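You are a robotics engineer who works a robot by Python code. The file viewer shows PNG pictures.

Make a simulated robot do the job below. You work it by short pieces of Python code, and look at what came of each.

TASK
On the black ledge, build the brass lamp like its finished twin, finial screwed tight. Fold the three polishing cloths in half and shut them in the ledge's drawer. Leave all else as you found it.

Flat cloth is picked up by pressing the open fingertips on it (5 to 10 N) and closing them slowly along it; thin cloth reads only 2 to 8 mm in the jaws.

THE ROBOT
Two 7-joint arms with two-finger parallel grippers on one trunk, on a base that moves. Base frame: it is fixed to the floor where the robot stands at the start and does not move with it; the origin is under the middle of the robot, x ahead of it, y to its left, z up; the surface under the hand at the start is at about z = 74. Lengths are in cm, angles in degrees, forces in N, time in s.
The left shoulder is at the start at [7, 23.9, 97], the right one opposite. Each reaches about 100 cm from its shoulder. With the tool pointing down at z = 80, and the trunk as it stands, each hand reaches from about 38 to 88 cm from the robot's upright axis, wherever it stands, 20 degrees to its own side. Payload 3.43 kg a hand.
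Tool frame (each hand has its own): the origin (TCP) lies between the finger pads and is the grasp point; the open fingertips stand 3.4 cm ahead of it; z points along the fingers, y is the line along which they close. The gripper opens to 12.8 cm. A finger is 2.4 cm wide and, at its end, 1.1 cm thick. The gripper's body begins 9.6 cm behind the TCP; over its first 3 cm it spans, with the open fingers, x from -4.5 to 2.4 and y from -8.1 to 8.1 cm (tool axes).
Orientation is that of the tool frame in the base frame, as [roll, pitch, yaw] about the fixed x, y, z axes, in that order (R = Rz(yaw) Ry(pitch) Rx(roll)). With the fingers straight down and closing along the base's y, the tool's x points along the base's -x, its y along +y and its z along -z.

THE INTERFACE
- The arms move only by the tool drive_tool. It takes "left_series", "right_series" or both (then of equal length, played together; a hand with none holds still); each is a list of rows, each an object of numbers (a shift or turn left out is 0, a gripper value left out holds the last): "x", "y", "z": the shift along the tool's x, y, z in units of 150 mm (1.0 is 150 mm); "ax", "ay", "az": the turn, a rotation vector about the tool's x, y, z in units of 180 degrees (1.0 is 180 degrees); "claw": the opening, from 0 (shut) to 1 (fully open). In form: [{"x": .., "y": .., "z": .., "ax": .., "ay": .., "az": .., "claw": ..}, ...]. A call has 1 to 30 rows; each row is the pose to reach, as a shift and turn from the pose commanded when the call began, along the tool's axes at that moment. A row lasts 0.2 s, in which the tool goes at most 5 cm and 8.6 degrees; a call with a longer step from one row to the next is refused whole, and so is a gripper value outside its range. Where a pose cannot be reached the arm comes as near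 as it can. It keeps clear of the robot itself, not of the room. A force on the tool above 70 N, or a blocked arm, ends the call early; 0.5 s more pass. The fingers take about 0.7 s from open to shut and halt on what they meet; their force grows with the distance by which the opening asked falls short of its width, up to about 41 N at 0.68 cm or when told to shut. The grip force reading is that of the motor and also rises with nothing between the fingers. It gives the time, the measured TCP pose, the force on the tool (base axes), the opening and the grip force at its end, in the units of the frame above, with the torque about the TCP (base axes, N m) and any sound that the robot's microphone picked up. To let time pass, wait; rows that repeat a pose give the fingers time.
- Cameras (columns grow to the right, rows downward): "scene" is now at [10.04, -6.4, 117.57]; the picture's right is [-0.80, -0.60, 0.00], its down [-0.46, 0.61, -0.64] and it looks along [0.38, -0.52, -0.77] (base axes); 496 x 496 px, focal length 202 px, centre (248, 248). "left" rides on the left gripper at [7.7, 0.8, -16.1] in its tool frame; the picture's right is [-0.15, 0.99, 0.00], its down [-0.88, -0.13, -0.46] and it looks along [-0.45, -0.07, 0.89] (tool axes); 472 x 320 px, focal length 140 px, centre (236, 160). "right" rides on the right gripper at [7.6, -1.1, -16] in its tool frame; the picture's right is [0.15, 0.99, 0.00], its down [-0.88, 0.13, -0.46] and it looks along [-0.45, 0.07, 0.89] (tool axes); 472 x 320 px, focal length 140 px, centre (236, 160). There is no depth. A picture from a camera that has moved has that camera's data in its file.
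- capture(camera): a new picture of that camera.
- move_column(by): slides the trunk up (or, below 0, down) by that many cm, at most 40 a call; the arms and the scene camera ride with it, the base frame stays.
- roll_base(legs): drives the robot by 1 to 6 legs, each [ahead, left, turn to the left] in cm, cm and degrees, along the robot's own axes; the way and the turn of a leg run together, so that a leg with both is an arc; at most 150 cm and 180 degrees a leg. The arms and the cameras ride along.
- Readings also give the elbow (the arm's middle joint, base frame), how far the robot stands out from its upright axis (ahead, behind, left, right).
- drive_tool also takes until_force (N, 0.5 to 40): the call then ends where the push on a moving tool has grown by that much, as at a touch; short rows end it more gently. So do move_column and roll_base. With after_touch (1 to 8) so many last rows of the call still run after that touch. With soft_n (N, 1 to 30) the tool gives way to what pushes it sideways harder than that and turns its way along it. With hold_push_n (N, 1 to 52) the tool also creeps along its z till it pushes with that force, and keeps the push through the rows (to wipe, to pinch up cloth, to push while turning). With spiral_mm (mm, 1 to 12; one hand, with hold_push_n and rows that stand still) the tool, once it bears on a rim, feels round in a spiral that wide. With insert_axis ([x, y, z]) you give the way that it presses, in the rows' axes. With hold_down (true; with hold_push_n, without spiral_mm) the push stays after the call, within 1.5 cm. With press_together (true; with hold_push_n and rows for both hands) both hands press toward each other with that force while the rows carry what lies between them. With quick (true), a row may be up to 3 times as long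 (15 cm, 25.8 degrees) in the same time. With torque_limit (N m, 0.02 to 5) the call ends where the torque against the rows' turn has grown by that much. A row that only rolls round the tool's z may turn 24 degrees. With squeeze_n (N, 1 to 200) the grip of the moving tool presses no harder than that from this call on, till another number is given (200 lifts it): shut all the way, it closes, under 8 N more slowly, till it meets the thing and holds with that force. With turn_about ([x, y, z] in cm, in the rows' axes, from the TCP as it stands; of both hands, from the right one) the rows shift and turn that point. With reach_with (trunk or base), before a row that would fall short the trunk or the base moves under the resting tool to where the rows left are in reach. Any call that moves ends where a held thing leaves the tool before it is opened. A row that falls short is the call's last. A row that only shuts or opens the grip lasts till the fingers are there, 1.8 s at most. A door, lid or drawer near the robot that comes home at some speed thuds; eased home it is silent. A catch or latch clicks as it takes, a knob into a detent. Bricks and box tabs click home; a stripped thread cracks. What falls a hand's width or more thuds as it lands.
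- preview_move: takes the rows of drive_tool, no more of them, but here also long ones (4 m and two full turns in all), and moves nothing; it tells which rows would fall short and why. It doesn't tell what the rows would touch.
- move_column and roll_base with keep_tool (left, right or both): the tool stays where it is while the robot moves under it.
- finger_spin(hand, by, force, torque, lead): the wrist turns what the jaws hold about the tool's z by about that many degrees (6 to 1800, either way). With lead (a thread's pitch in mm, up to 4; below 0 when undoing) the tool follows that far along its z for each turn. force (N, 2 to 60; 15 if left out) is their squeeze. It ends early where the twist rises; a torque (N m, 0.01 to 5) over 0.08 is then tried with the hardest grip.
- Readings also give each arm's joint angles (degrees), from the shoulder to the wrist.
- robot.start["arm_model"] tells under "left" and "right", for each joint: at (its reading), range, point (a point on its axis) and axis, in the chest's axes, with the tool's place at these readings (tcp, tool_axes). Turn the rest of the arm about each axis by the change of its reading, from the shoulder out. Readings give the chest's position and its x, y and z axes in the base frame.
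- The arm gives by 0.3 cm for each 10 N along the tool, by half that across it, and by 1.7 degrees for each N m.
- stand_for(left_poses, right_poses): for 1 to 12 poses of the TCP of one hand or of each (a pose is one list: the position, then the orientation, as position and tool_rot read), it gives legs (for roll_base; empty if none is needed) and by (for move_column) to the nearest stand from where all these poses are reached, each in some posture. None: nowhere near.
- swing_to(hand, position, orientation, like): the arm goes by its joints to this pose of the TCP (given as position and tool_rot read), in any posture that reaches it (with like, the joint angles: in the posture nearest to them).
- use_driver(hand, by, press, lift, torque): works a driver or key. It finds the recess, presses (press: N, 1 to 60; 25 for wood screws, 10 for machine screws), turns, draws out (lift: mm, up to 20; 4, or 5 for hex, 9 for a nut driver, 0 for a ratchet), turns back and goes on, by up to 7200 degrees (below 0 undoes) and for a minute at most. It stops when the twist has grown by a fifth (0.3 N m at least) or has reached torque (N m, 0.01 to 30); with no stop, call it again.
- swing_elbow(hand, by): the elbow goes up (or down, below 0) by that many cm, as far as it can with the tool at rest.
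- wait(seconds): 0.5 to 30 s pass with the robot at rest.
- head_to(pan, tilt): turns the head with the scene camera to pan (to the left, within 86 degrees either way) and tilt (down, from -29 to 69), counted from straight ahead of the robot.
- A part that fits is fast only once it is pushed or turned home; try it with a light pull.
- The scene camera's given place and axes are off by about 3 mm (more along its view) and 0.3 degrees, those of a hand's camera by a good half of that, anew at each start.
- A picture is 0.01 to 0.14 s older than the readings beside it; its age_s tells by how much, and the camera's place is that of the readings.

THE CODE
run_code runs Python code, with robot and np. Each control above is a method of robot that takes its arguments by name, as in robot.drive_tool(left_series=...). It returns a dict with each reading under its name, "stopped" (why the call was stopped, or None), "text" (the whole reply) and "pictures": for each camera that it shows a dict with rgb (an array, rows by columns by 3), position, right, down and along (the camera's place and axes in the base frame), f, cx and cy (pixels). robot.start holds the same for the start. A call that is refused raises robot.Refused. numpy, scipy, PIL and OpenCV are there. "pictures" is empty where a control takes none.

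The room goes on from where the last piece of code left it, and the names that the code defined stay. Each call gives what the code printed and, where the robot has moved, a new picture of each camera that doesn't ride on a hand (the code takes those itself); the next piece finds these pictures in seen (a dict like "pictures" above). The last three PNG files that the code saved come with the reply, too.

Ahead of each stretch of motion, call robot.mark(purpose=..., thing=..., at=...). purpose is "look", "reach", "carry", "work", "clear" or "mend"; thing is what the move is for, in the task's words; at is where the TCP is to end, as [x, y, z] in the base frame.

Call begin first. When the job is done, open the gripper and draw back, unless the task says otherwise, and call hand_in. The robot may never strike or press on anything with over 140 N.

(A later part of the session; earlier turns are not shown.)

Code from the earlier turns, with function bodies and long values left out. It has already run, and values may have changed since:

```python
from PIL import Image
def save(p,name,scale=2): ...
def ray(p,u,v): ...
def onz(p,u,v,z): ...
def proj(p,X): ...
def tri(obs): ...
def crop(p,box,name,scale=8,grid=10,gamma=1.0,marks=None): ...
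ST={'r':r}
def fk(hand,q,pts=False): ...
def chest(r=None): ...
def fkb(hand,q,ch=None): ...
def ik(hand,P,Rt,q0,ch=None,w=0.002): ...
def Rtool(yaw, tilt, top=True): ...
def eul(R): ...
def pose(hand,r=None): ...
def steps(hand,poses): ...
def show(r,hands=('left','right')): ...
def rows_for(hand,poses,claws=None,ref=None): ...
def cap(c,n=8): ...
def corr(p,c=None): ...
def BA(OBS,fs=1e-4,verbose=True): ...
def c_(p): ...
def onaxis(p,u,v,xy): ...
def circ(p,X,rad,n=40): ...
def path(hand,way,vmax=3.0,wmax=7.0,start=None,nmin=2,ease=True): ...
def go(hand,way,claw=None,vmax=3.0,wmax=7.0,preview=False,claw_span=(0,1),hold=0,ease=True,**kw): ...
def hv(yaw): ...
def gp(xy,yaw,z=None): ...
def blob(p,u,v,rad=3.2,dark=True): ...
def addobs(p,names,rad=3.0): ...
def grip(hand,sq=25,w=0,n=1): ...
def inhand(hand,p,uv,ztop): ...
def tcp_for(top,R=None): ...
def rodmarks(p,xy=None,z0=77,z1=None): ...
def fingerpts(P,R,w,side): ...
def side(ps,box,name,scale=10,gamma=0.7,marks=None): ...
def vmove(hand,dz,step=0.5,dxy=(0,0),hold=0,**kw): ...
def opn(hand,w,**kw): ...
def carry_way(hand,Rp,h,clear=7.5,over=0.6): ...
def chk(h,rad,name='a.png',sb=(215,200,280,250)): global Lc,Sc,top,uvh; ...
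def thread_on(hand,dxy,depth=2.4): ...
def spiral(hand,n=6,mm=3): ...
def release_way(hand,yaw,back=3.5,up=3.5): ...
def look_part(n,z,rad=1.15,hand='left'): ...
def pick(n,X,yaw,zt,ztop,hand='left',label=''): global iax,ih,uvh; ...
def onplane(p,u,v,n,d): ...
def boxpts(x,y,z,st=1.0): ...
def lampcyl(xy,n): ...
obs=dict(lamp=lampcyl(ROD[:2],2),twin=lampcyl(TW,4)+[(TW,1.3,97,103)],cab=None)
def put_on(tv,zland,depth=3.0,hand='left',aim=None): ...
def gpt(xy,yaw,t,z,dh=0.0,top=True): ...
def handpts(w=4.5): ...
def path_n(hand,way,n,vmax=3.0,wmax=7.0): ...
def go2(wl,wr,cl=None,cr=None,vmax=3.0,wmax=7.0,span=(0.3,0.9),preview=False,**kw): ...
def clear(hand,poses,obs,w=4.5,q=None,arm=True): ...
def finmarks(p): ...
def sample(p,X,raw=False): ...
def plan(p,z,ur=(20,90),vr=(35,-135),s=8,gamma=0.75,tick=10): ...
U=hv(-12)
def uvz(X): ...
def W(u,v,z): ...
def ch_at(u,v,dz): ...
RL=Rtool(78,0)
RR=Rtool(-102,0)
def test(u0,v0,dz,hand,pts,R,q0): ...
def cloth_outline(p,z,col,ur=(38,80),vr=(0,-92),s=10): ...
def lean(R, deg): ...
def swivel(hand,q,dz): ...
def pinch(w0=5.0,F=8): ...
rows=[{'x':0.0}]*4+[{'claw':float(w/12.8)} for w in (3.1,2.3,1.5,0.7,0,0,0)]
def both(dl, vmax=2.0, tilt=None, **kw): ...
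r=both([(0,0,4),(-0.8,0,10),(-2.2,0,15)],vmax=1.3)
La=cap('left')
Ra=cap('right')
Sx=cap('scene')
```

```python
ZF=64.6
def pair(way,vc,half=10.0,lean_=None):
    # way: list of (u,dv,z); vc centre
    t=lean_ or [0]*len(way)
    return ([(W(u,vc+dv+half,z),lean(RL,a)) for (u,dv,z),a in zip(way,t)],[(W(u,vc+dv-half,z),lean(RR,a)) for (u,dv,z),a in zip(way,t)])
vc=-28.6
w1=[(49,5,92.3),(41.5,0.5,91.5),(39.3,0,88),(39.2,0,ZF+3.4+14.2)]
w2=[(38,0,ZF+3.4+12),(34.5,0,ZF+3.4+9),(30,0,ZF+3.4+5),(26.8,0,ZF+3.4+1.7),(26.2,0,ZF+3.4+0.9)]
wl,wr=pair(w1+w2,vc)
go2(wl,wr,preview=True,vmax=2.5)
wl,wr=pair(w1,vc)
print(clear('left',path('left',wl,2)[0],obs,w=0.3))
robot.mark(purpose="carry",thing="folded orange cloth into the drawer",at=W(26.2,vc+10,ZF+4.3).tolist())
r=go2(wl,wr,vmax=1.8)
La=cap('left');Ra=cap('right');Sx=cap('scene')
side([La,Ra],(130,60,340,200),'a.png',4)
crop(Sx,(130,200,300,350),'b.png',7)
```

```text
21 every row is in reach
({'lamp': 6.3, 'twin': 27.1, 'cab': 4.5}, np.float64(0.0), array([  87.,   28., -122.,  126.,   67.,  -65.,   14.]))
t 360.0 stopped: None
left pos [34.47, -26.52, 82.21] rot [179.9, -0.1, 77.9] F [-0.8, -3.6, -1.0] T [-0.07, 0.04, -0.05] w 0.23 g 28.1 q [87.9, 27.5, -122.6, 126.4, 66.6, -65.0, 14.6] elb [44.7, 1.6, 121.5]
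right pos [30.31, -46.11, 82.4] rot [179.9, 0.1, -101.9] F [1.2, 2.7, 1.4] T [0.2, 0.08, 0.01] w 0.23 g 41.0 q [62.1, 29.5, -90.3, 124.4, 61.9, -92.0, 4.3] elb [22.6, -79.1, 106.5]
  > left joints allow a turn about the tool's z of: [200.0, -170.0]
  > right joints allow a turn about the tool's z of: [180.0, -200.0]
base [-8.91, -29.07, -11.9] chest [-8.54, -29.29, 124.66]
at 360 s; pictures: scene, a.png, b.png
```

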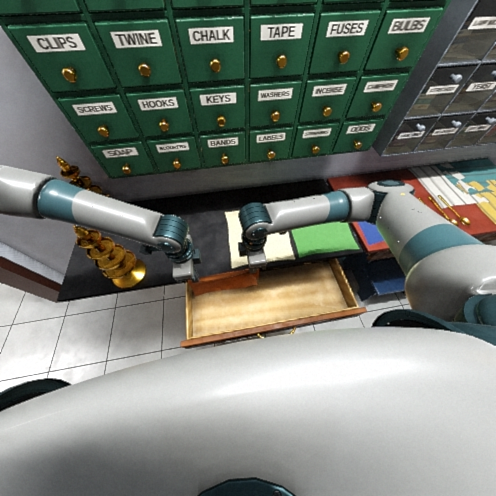

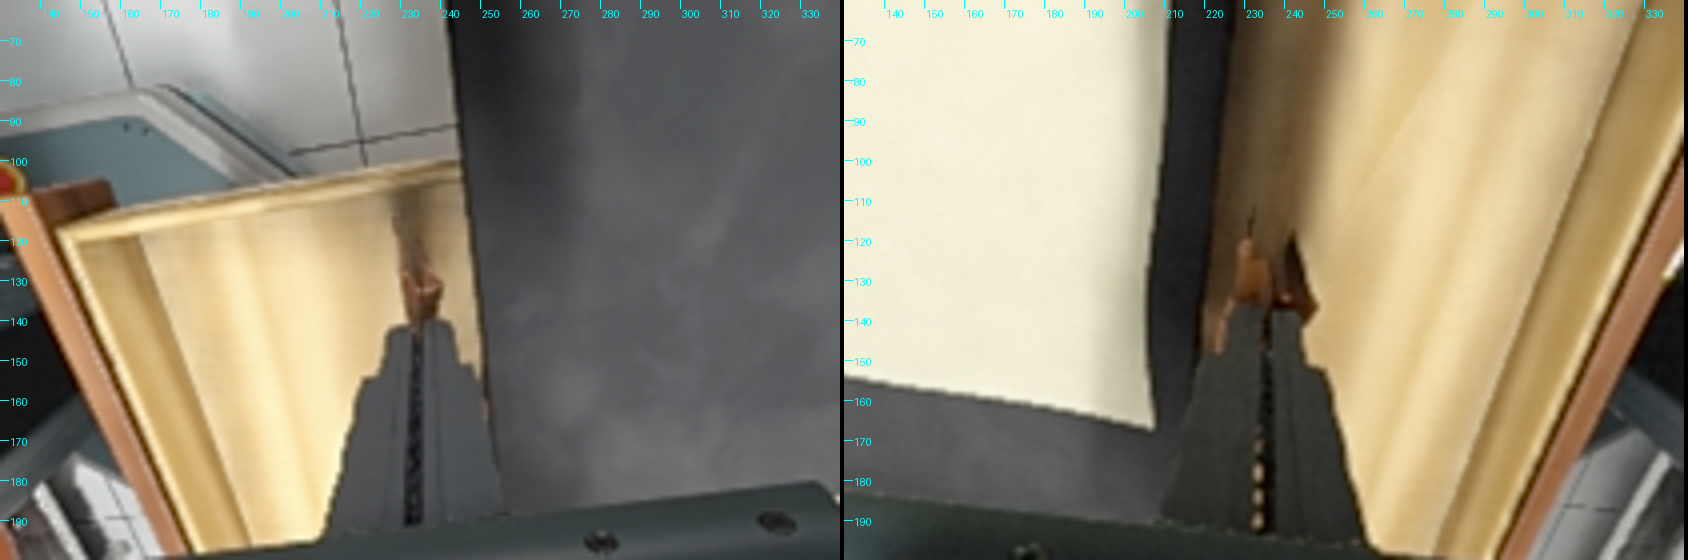

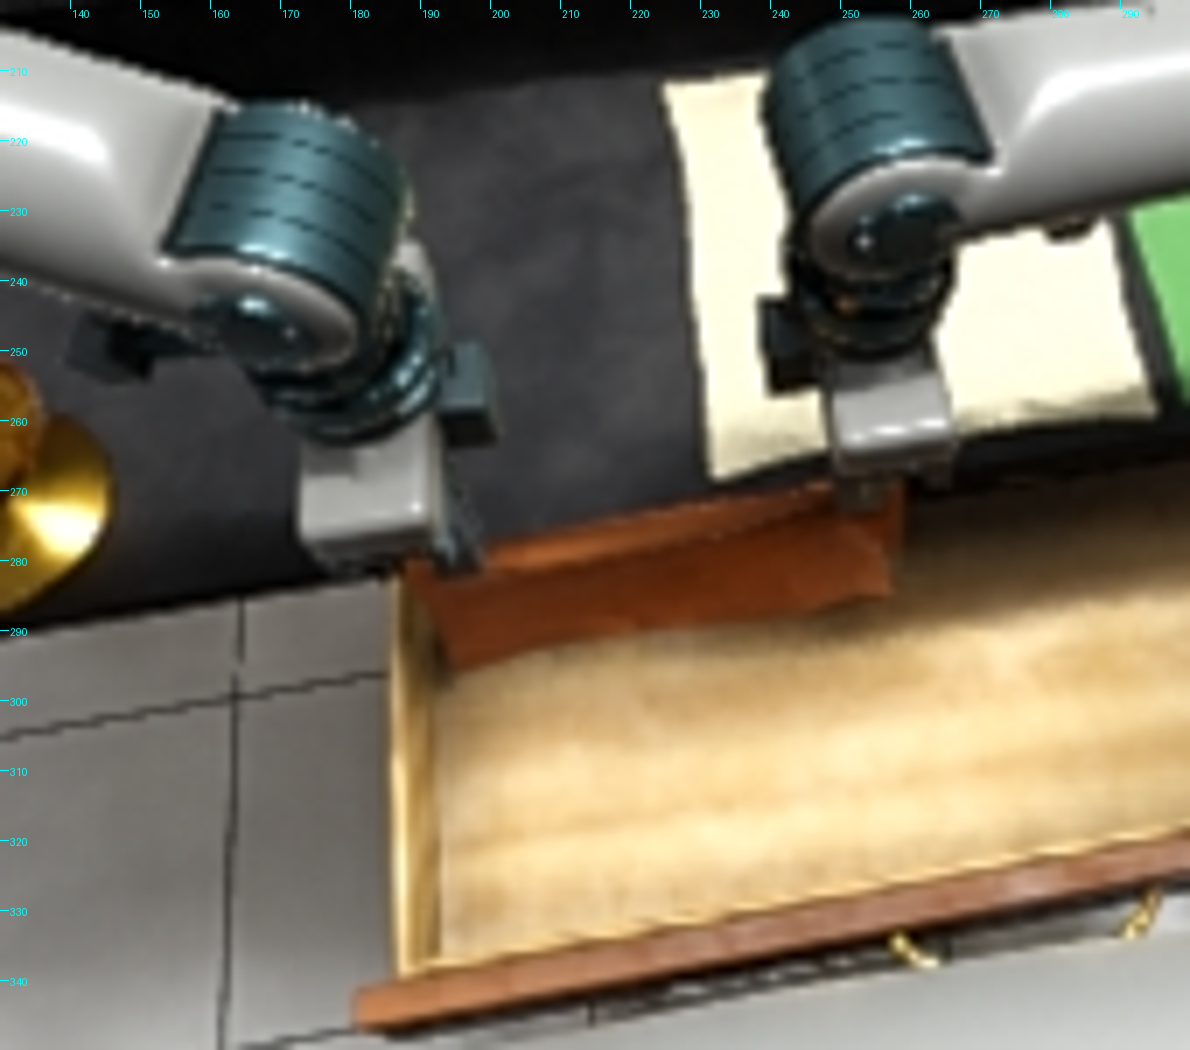

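```python
print(uvz(onplane(c_(Sx),194.7,295.3,U,38.9)),uvz(onplane(c_(Sx),257,284.3,U,38)))
vc=-29.0
wl,wr=pair(w2,vc,half=9.88)
r=go2(wl,wr,vmax=1.2)
La=cap('left');Ra=cap('right');Sx=cap('scene')
side([La,Ra],(110,60,360,200),'a.png',3)
crop(Sx,(150,240,310,360),'b.png',7)
```

```text
[ 38.9  -15.38  63.84] [ 38.   -40.8   66.57]
t 364.0 stopped: None
left pos [21.71, -24.11, 68.83] rot [-180.0, -0.1, 78.3] F [-0.2, -2.9, -1.1] T [0.12, 0.06, -0.06] w 0.23 g 28.4 q [64.0, 24.9, -127.1, 127.0, 39.5, -72.0, 29.4] elb [40.4, 0.8, 105.4]
right pos [17.53, -43.57, 68.93] rot [180.0, 0.0, -101.8] F [1.0, 0.7, 2.6] T [0.24, 0.13, 0.01] w 0.23 g 40.9 q [44.6, 28.7, -102.5, 125.5, 37.6, -88.1, 12.2] elb [15.5, -77.1, 96.4]
  > left joints allow a turn about the tool's z of: [220.0, -250.0]
  > right joints allow a turn about the tool's z of: [240.0, -220.0]
base [-8.91, -29.07, -11.9] chest [-8.65, -29.26, 124.66]
at 364 s; pictures: scene, a.png, b.png
```

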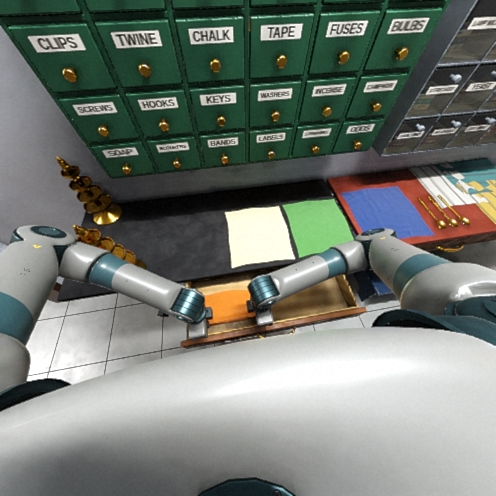

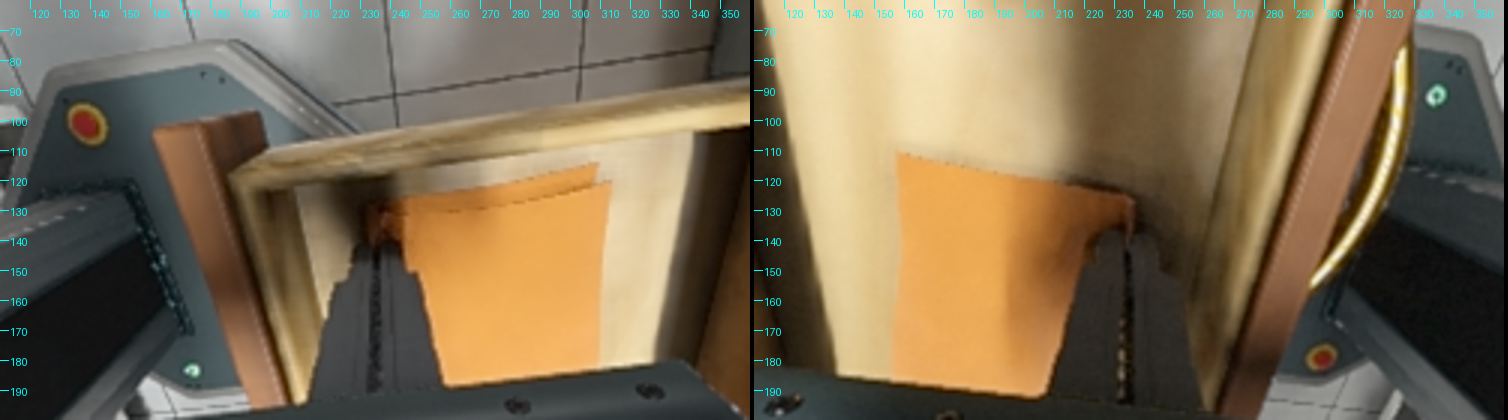

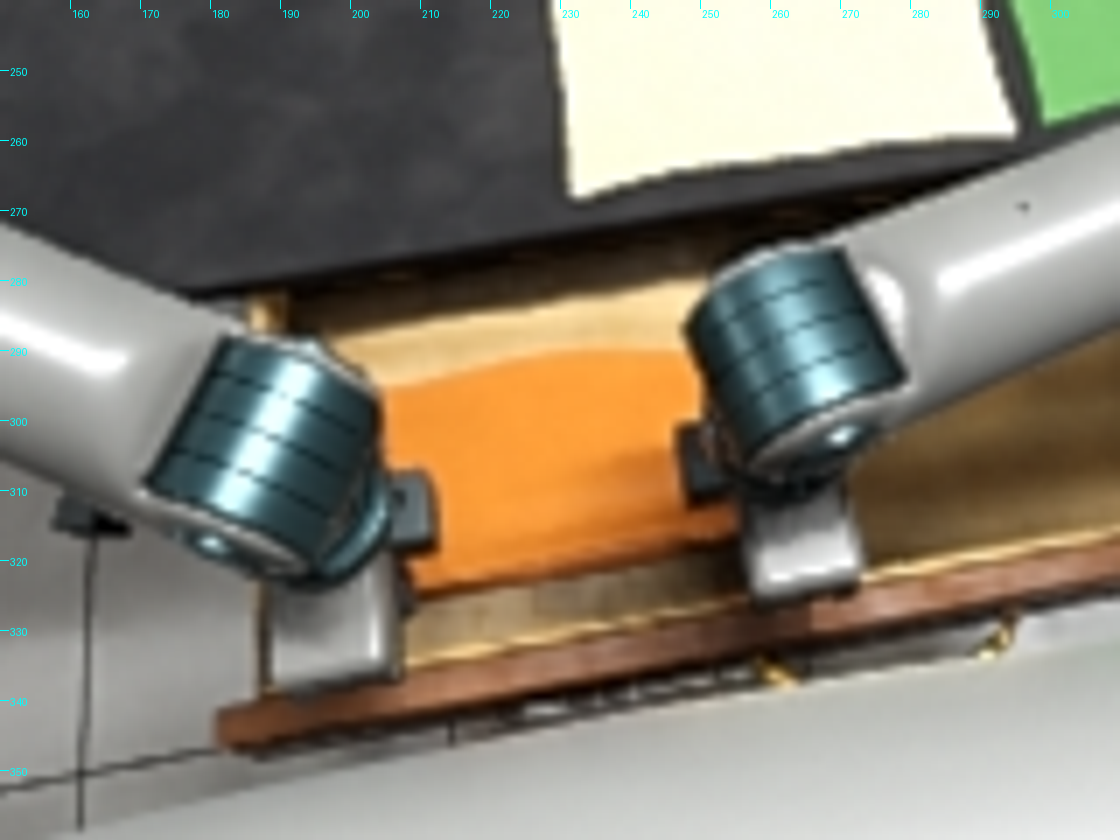

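```python
print(uvz(ST['r']['left_elbow']),clear('left',[pose('left')],obs,w=0.3))
wl,wr=pair([(26.0,0,72),(28,0,78),(36,0,84)],vc,half=9.88)
q=ST['r']['left_joint angles']
for p_,R_ in path('left',wl,2.2)[0]:
    q,e=ik('left',p_,R_,q);print(uvz(fkb('left',q)[2][3]).round(0),clear('left',[(p_,R_)],obs,q=list(q))[0]['lamp'],end=' | ')
go2(wl,wr,preview=True,vmax=2.2)
```

```text
[ 39.35   9.18 105.4 ] ({'lamp': 2.0, 'twin': 33.3, 'cab': 23.6}, np.float64(0.0), array([  64.,   25., -127.,  127.,   40.,  -72.,   29.]))
[ 40.   9. 106.] 1.9 | [ 40.   9. 107.] 1.9 | [ 41.   9. 108.] 2.1 | [ 41.  10. 109.] 2.6 | [ 42.  10. 111.] 3.6 | [ 42.  10. 113.] 4.8 | [ 42.  11. 114.] 6.2 | [ 43.  11. 116.] 7.8 | [ 43.  11. 118.] 8.8 | [ 43.  12. 119.] 9.4 | [ 43.  12. 119.] 9.6 | 11 every row is in reach
at 364 s; pictures: scene
```

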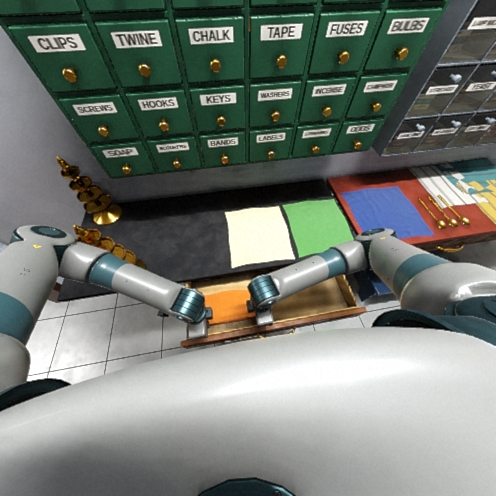

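```python
robot.mark(purpose="clear",thing="orange cloth",at=wl[-1][0].tolist())
def open2(w=2.6):
    rows=[{'claw':w/12.8}]
    r=robot.drive_tool(left_series=rows,right_series=rows);show(r);return r
open2()
r=go2(wl,wr,cl=5.0,cr=5.0,vmax=2.0,span=(0.5,1.0))
print(uvz(r['left_elbow']),uvz(r['right_elbow']))
La=cap('left');Ra=cap('right');Sx=cap('scene')
Image.fromarray(np.hstack([plan(La,64.4,(18,46),(-10,-46),18,0.9,2),plan(Ra,64.9,(18,46),(-10,-46),18,0.9,2)])).save('a.png')
crop(Sx,(50,200,310,360),'b.png',5)
```

```text
t 369.8 stopped: None
left pos [21.71, -23.98, 68.81] rot [-179.9, -0.1, 78.4] F [-0.6, -0.6, -0.9] T [0.06, -0.08, -0.04] w 2.61 g 0.1 q [64.0, 25.1, -127.2, 127.1, 39.4, -71.9, 29.3] elb [40.3, 1.0, 105.4]
right pos [17.57, -43.54, 68.81] rot [179.8, -0.5, -101.8] F [0.1, -0.8, 0.9] T [0.16, 0.04, -0.01] w 2.61 g 0.0 q [44.6, 28.4, -102.5, 125.1, 37.9, -88.5, 12.2] elb [15.6, -76.9, 96.3]
  > left joints allow a turn about the tool's z of: [220.0, -250.0]
  > right joints allow a turn about the tool's z of: [240.0, -220.0]
base [-8.91, -29.07, -11.9] chest [-8.64, -29.27, 124.65]
t 373.0 stopped: None
left pos [31.25, -26.23, 84.07] rot [179.9, 0.2, 77.8] F [-0.6, -1.0, -1.3] T [0.1, -0.07, -0.04] w 5.02 g 0.0 q [84.6, 29.1, -117.3, 132.5, 65.0, -71.8, 18.5] elb [44.3, 2.6, 119.6]
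right pos [27.14, -45.55, 83.99] rot [180.0, 0.2, -101.9] F [0.4, -1.0, -0.2] T [0.16, 0.09, -0.02] w 5.02 g 0.1 q [60.8, 29.5, -89.1, 130.6, 61.5, -95.8, 9.2] elb [22.3, -79.0, 105.8]
  > left joints allow a turn about the tool's z of: [210.0, -180.0]
  > right joints allow a turn about the tool's z of: [170.0, -210.0]
base [-8.91, -29.07, -11.9] chest [-8.56, -29.28, 124.7]
[ 42.79  11.75 119.6 ] [ 38.24 -72.64 105.8 ]
at 373 s; pictures: scene, a.png, b.png
```

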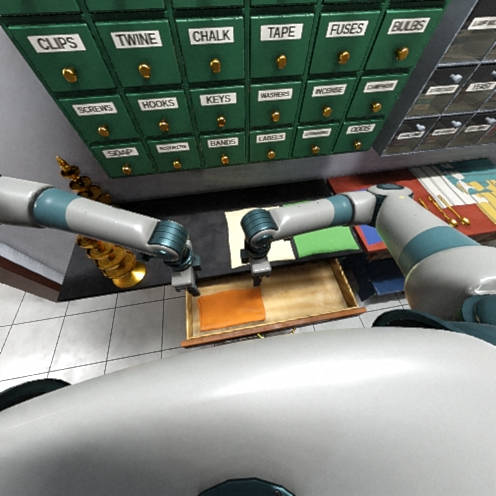

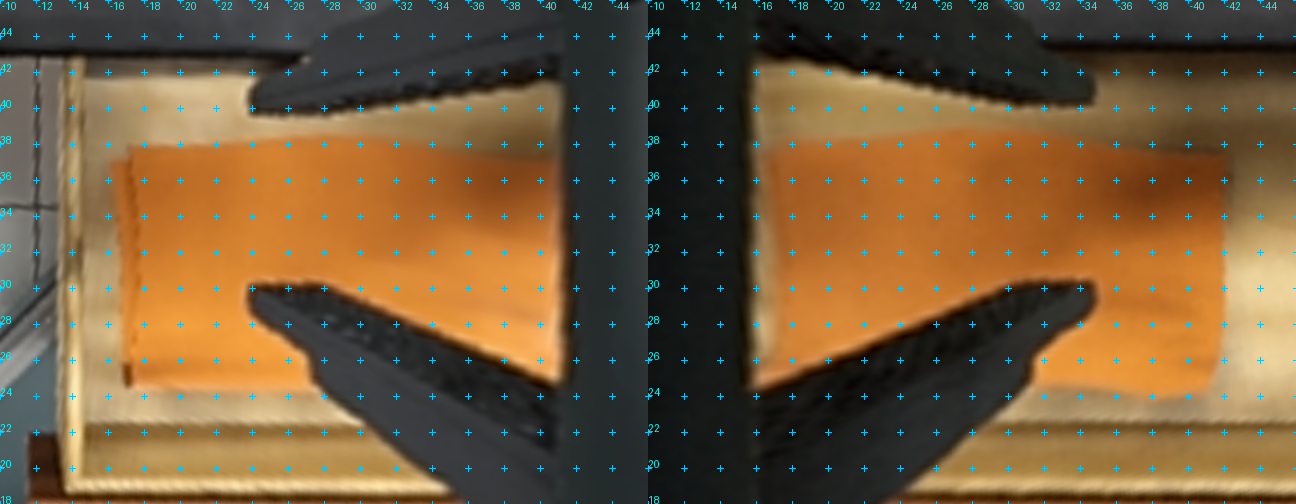

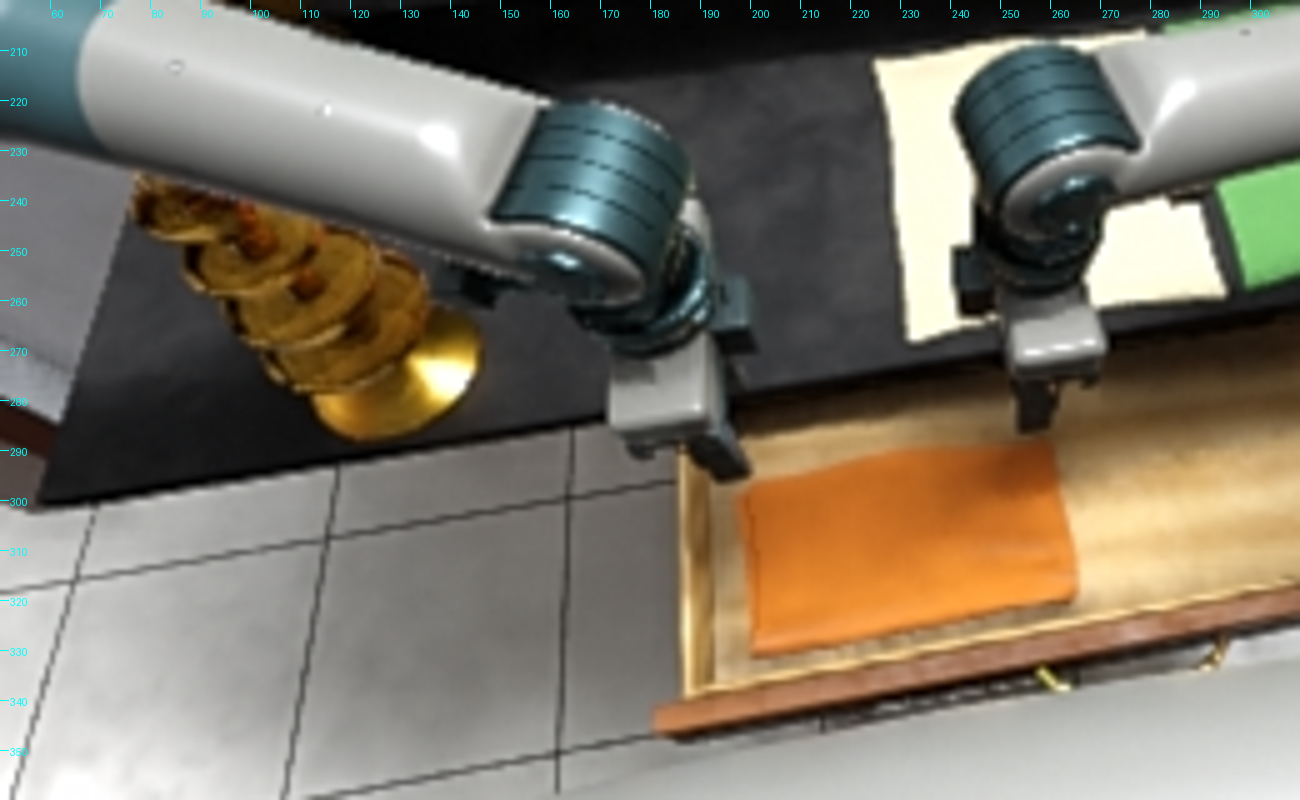

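```python
robot.mark(purpose="reach",thing="green polishing cloth",at=W(57.5,-61.9,77.5).tolist())
r=robot.roll_base(legs=[[0,-28,0]]);show(r);print(uvz(np.r_[r['robot x, y, heading'][:2],0]))
wl=[(W(47,-57,87),RL),(W(55,-61,84.5),RL)];wr=[(W(47,-77,87),RR),(W(55,-81,84.5),RR)]
go2(wl+[(W(57.5,-62,77.5),RL)],wr+[(W(57.3,-82,77.5),RR)],preview=True)
Sx=cap('scene');save(Sx,'a.png',2.4)
```

```text
t 375.4 stopped: None
left pos [25.42, -53.66, 84.06] rot [179.8, -0.1, 77.7] F [-0.1, -0.6, -1.1] T [0.08, 0.02, -0.02] w 5.02 g 0.0 q [84.6, 28.9, -117.3, 132.5, 65.0, -72.1, 18.7] elb [38.6, -24.9, 119.6]
right pos [21.28, -72.96, 83.96] rot [180.0, 0.2, -102.0] F [-0.1, -0.4, 0.7] T [0.08, 0.01, -0.03] w 5.02 g 0.1 q [60.8, 29.5, -89.1, 130.6, 61.5, -95.8, 9.2] elb [16.4, -106.4, 105.8]
base [-15.01, -56.5, -11.9] chest [-14.38, -56.67, 124.7]
[ -2.93 -58.39   0.  ]
13 every row is in reach
at 375 s; pictures: scene, a.png
```

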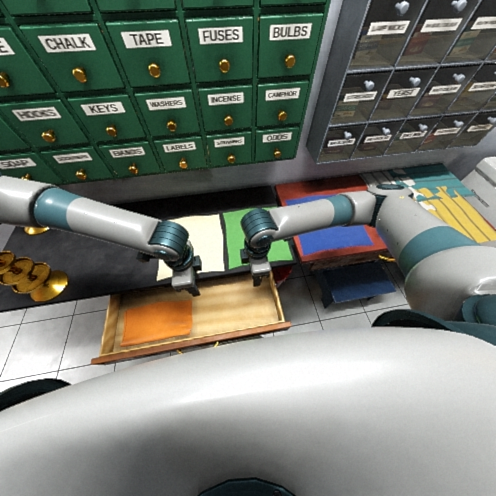

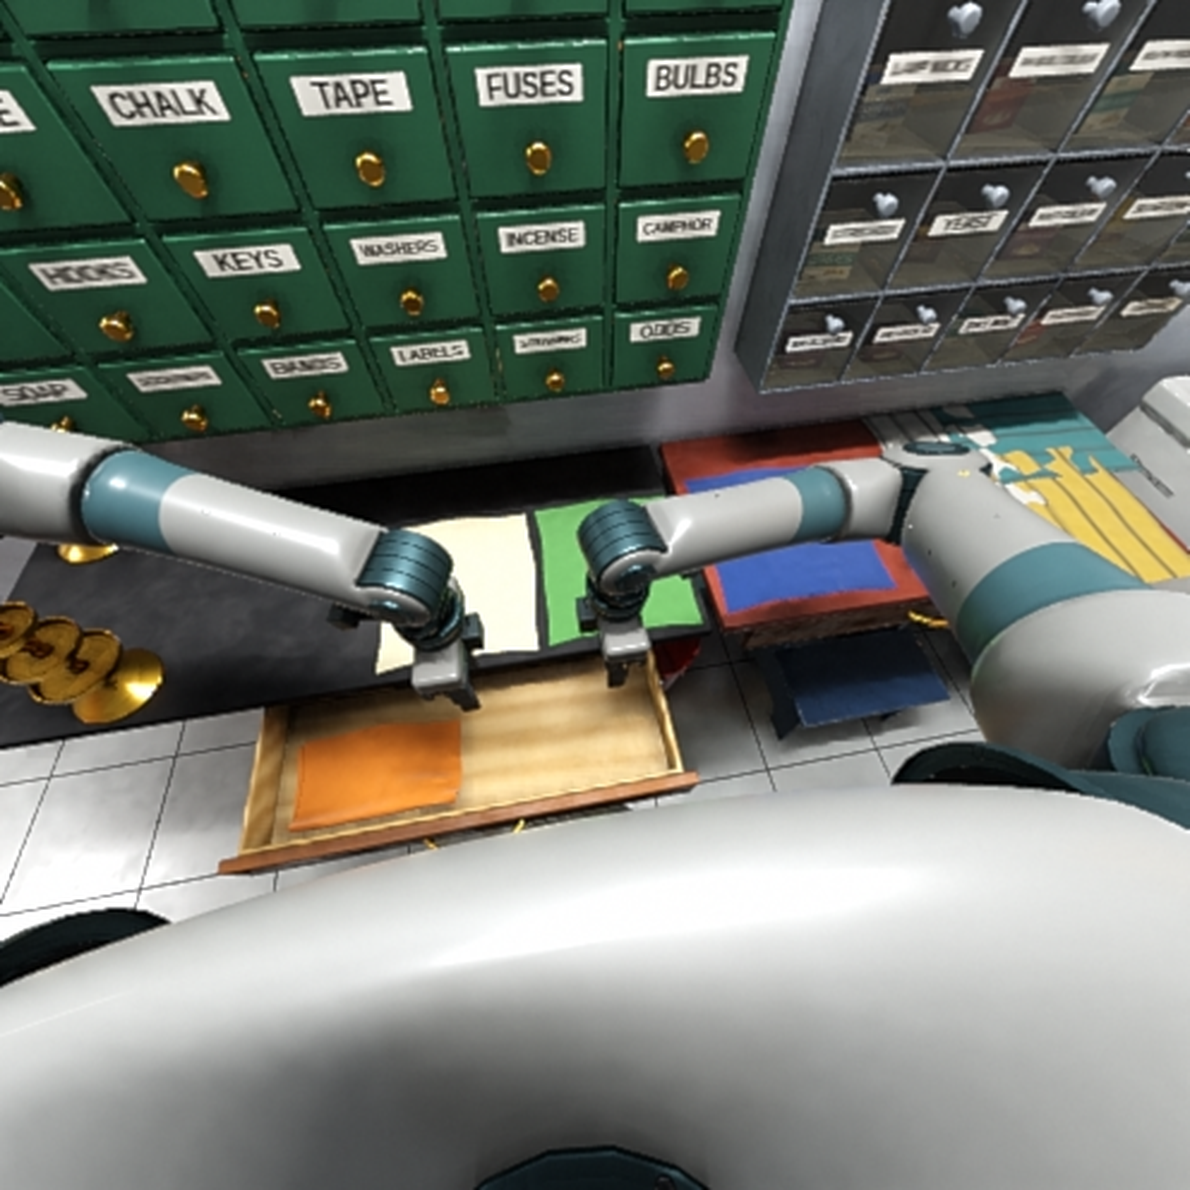

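```python
print(w2)
print([uvz(pose(h)[0]) for h in ('left','right')])
p=cap('scene'); save(p,'s.png',2)
```

```text
[(38, 0, 80.0), (34.5, 0, 77.0), (30, 0, 73.0), (26.8, 0, 69.7), (26.2, 0, 68.9)]
[array([ 36.02, -47.2 ,  84.06]), array([ 35.98, -66.94,  83.96])]
at 375 s; pictures: s.png
```

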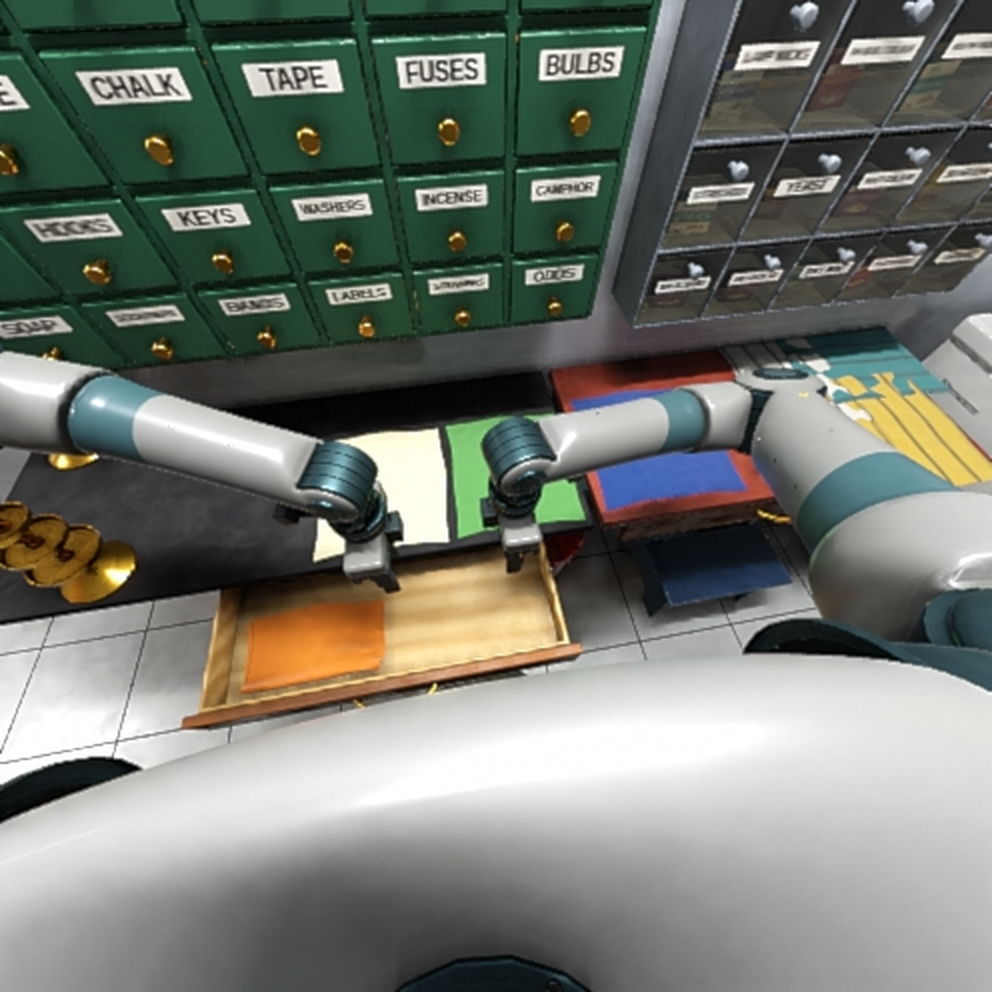

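```python
pl=cap('left');pr=cap('right')
a=plan(pl,73.6,(38,78),(-28,-90),14,0.8,2);b=plan(pr,74.1,(38,78),(-28,-90),14,0.8,2)
Image.fromarray(np.vstack([a,b])).save('a.png')
```

```text
at 375 s; pictures: a.png
```

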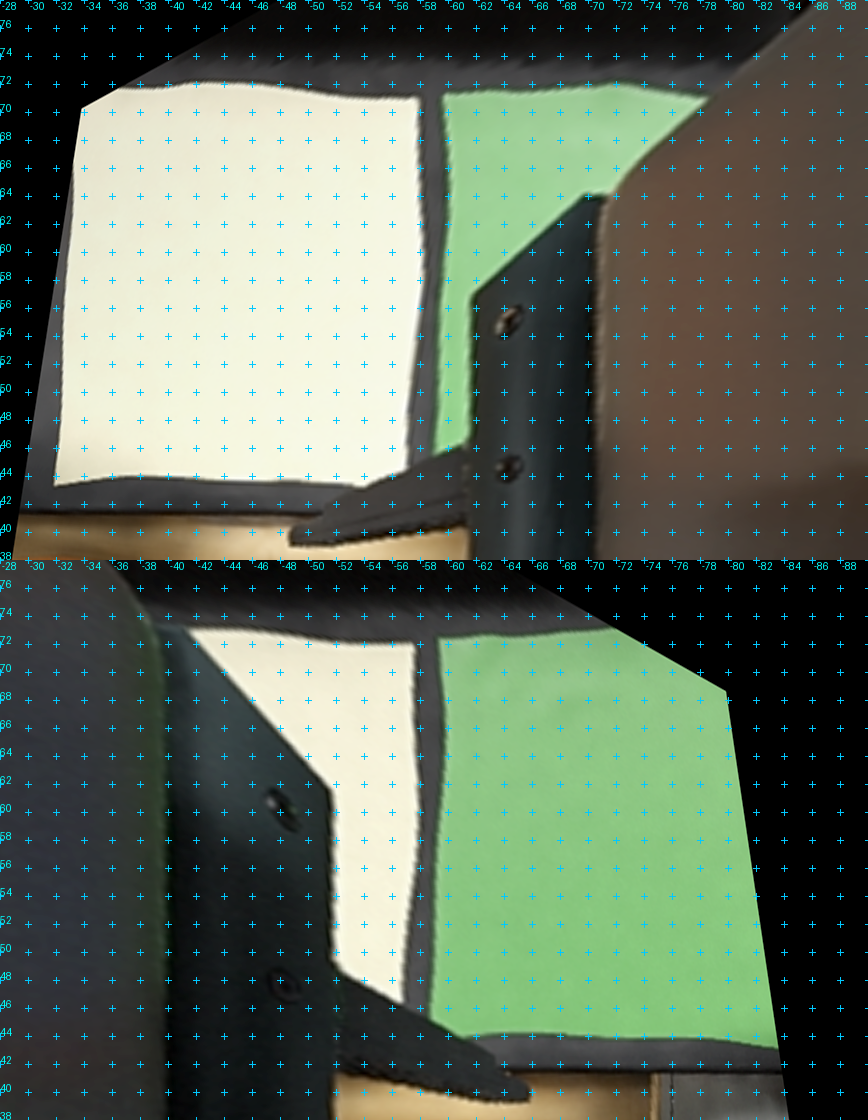

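```python
robot.mark(purpose='reach',thing='green polishing cloth',at=[float(x) for x in W(57.5,-62.1,77.5)])
wl=[(W(47,-56,85.5),RL),(W(55,-61,83),RL),(W(57.5,-62.1,79.5),RL)]
wr=[(W(47,-76,85.5),RR),(W(55,-81,83),RR),(W(57.3,-82.0,79.5),RR)]
go2(wl,wr,vmax=2.5,preview=True)
r=go2(wl,wr,vmax=2.5)
print([uvz(pose(h)[0]) for h in ('left','right')])
pl=cap('left');pr=cap('right')
a=plan(pl,73.6,(38,78),(-48,-94),16,0.8,2);b=plan(pr,74.1,(38,78),(-48,-94),16,0.8,2)
Image.fromarray(np.vstack([a,b])).save('a.png')
```

```text
14 every row is in reach
t 379.8 stopped: None
left pos [43.36, -72.68, 79.56] rot [179.8, -0.1, 77.7] F [-0.7, -0.7, -1.0] T [0.07, -0.1, -0.01] w 5.02 g 0.0 q [80.7, 6.5, -110.3, 79.8, 83.7, -67.4, -13.8] elb [38.6, -41.6, 116.7]
right pos [38.99, -91.98, 79.55] rot [180.0, 0.2, -102.0] F [0.0, -1.4, 0.4] T [0.25, 0.0, -0.02] w 5.02 g 0.1 q [64.2, 40.2, -84.1, 95.4, 69.2, -80.8, -34.2] elb [12.5, -112.5, 109.8]
  > left joints allow a turn about the tool's z of: [150.0, -190.0]
  > right joints allow a turn about the tool's z of: [230.0, -140.0]
base [-15.0, -56.49, -11.9] chest [-14.29, -56.74, 124.68]
[array([ 57.52, -62.08,  79.56]), array([ 57.26, -81.86,  79.55])]
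at 380 s; pictures: scene, a.png
```

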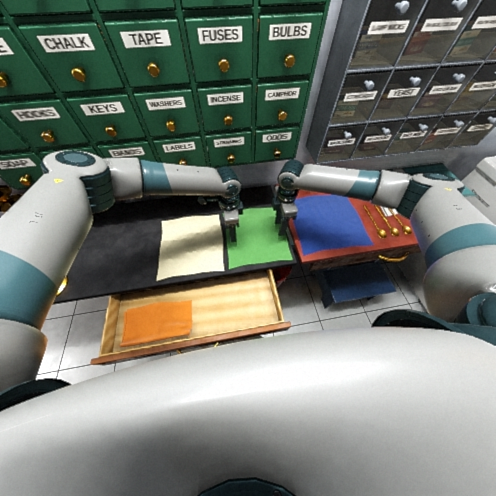

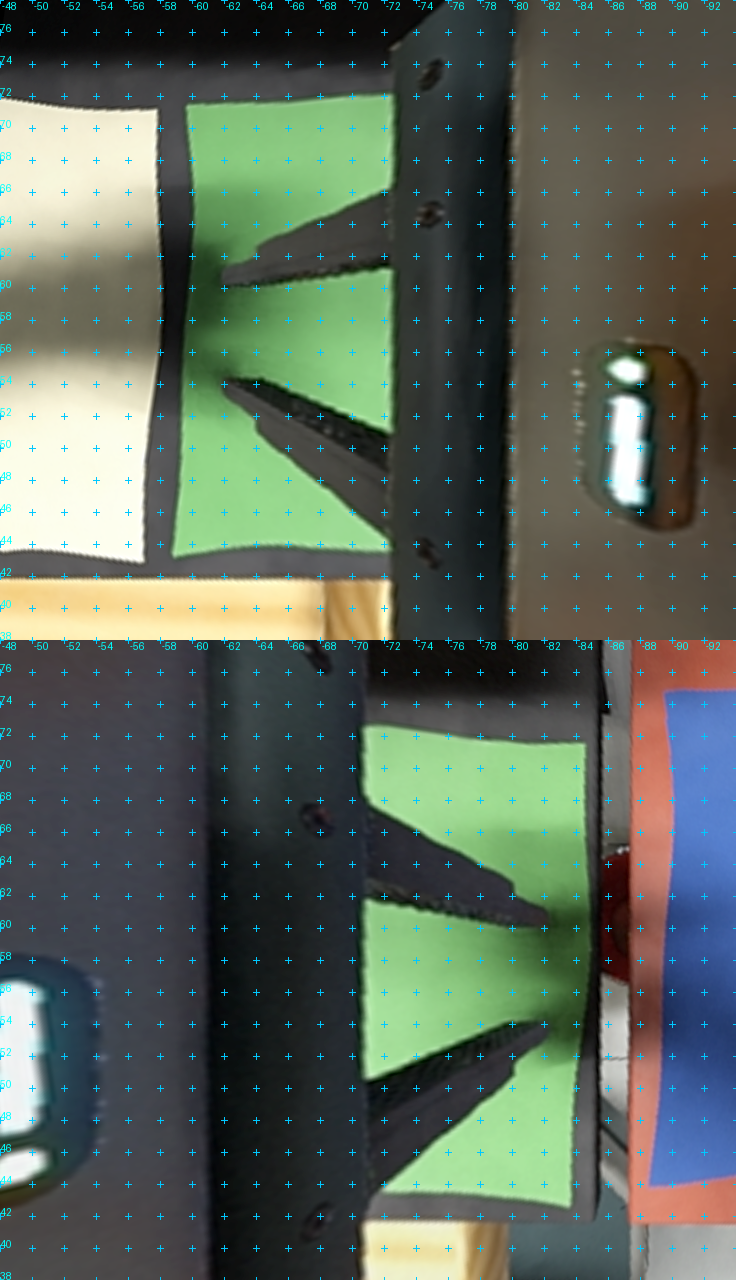

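```python
robot.mark(purpose='reach',thing='green polishing cloth',at=[float(x) for x in W(57.4,-62.1,77.5)])
rows=[{'x':0.0}]*12+[{'claw':w/12.8} for w in (4.2,3.4,2.6,1.8,1.0,0,0,0)]
r=robot.drive_tool(left_series=rows,right_series=rows,hold_push_n=8);show(r)
print([uvz(pose(h)[0]) for h in ('left','right')])
pl=cap('left');pr=cap('right')
side([pl,pr],(0,0,472,320),'a.png',2)
```

```text
t 385.2 stopped: None
left pos [43.34, -72.7, 77.5] rot [179.9, -0.2, 78.1] F [-1.1, -1.5, 8.2] T [0.23, -0.06, 0.01] w 0.26 g 26.3 q [78.5, 5.8, -110.5, 77.3, 82.5, -66.7, -14.6] elb [38.2, -42.1, 115.1]
right pos [39.07, -91.94, 77.58] rot [-179.9, 0.1, -101.8] F [0.7, -0.5, 8.3] T [0.12, 0.15, 0.02] w 0.23 g 27.6 q [62.6, 39.3, -84.4, 93.3, 67.8, -79.2, -35.2] elb [12.6, -112.0, 108.8]
  > left joints allow a turn about the tool's z of: [150.0, -190.0]
  > right joints allow a turn about the tool's z of: [240.0, -140.0]
base [-15.01, -56.49, -11.9] chest [-14.46, -56.67, 124.69]
[array([ 57.51, -62.1 ,  77.5 ]), array([ 57.33, -81.81,  77.58])]
at 385 s; pictures: scene, a.png
```

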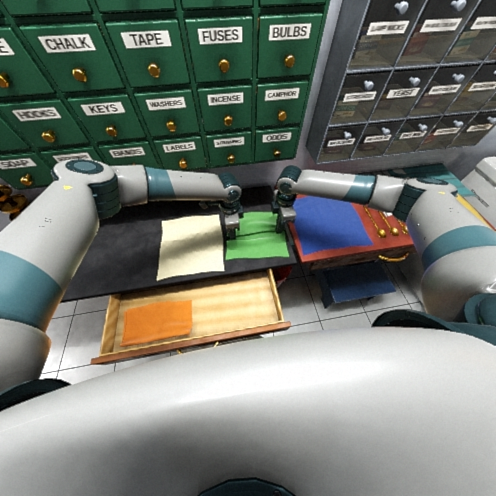

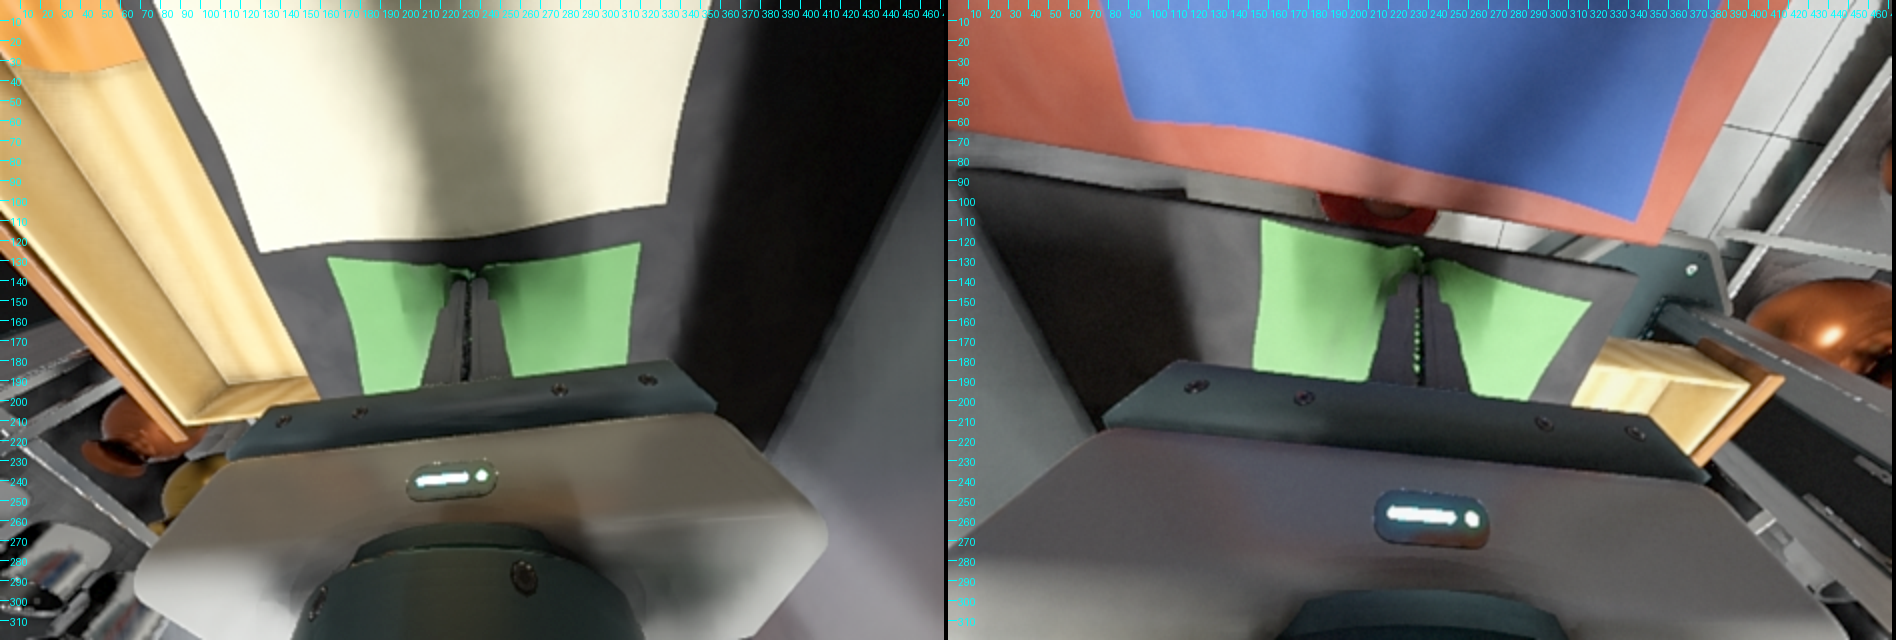

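```python
robot.mark(purpose='work',thing='fold the green polishing cloth',at=[float(x) for x in W(55.3,-62.1,92.5)])
both([(0,0,4),(-0.8,0,10),(-2.2,0,15)],vmax=1.3,preview=True)
r=both([(0,0,4),(-0.8,0,10),(-2.2,0,15)],vmax=1.3)
print([uvz(pose(h)[0]) for h in ('left','right')])
p=cap('scene');crop(p,(180,140,340,300),'s.png',5)
pl=cap('left');pr=cap('right')
side([pl,pr],(0,0,472,320),'a.png',2)
```

```text
14 every row is in reach
t 388.6 stopped: None
left pos [41.25, -72.21, 92.11] rot [179.9, 0.3, 78.0] F [-1.4, -3.8, -1.4] T [0.04, -0.1, -0.05] w 0.23 g 25.9 q [90.9, 10.2, -104.6, 92.3, 90.0, -75.2, -7.9] elb [39.8, -39.1, 124.4]
right pos [36.89, -91.48, 92.35] rot [180.0, 0.2, -102.3] F [1.0, 2.4, 0.3] T [0.15, 0.06, -0.02] w 0.23 g 27.5 q [73.1, 44.2, -79.3, 107.5, 78.0, -92.2, -27.9] elb [12.2, -115.0, 115.5]
  > left joints allow a turn about the tool's z of: [160.0, -180.0]
  > right joints allow a turn about the tool's z of: [210.0, -140.0]
base [-15.0, -56.49, -11.9] chest [-14.3, -56.74, 124.5]
[array([ 55.36, -62.06,  92.11]), array([ 55.1 , -81.81,  92.35])]
at 391 s; pictures: scene, s.png, a.png
```

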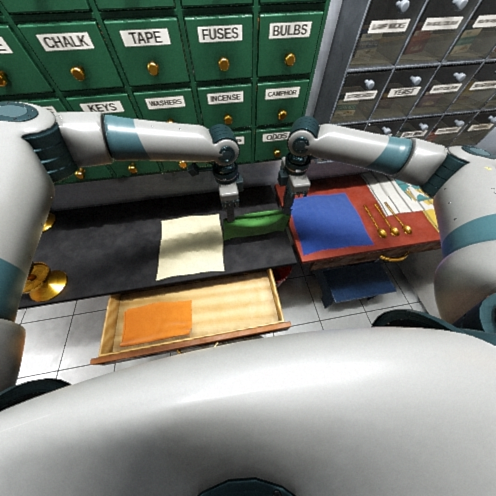

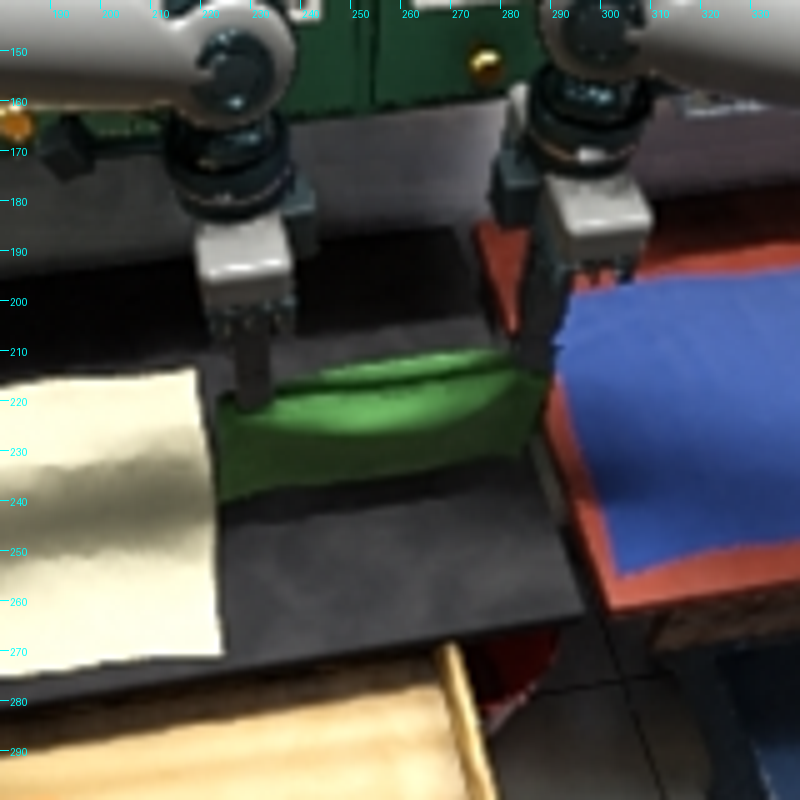

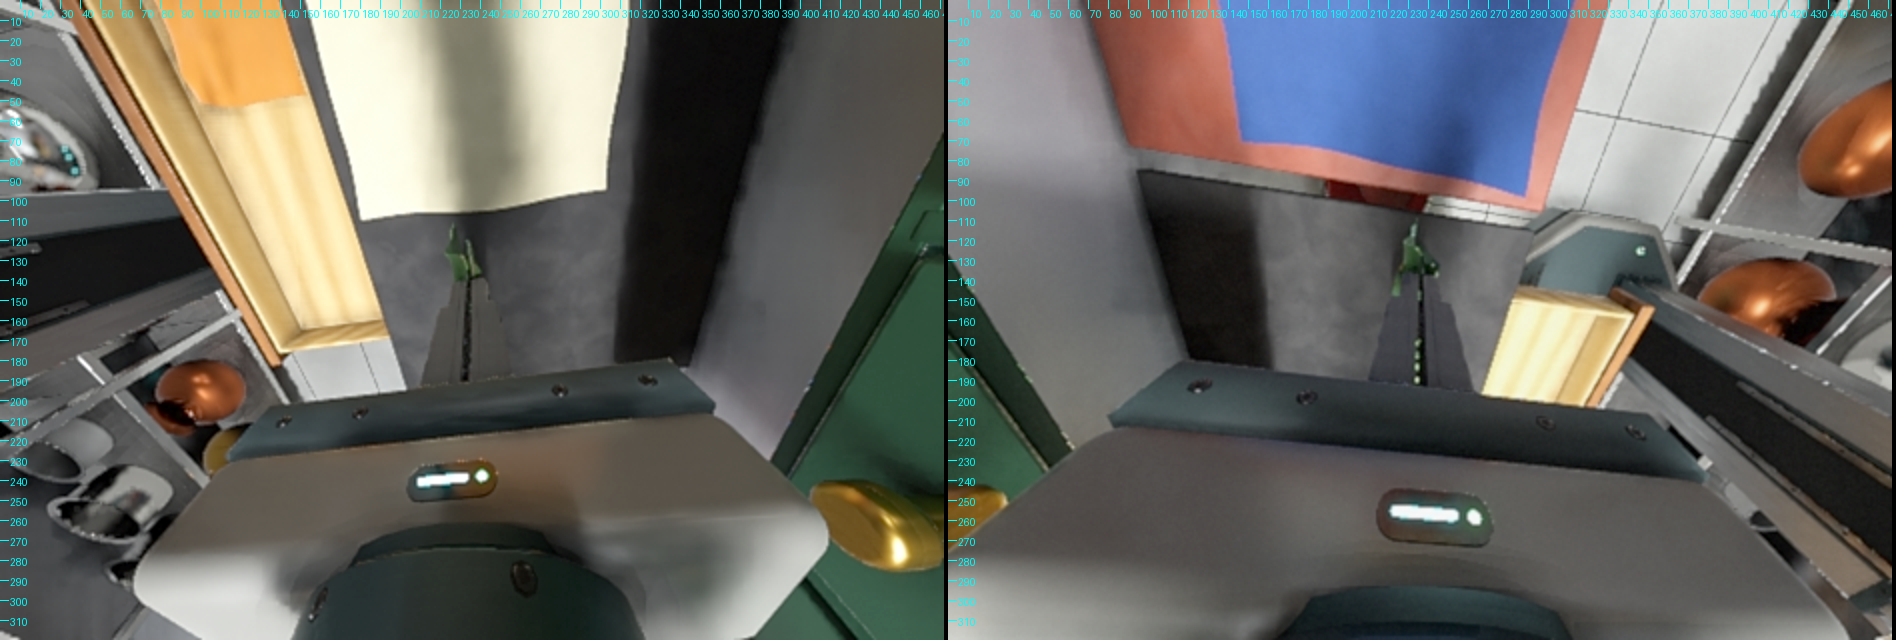

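```python
vc=-59.6
robot.mark(purpose='carry',thing='green polishing cloth',at=[float(x) for x in W(26.2,vc+9.85,68.9)])
w1=[(49,-10.0,93.0),(42.0,-4.0,92.5),(39.4,-0.3,88.5),(39.2,0,ZF+3.4+14.2)]
wl,wr=pair(w1,vc,half=9.85)
go2(wl,wr,vmax=1.8,preview=True)
wl2,wr2=pair(w1+w2,vc,half=9.85)
go2(wl2,wr2,vmax=2.5,preview=True)
```

```text
18 every row is in reach
21 every row is in reach
at 391 s; pictures: scene
```

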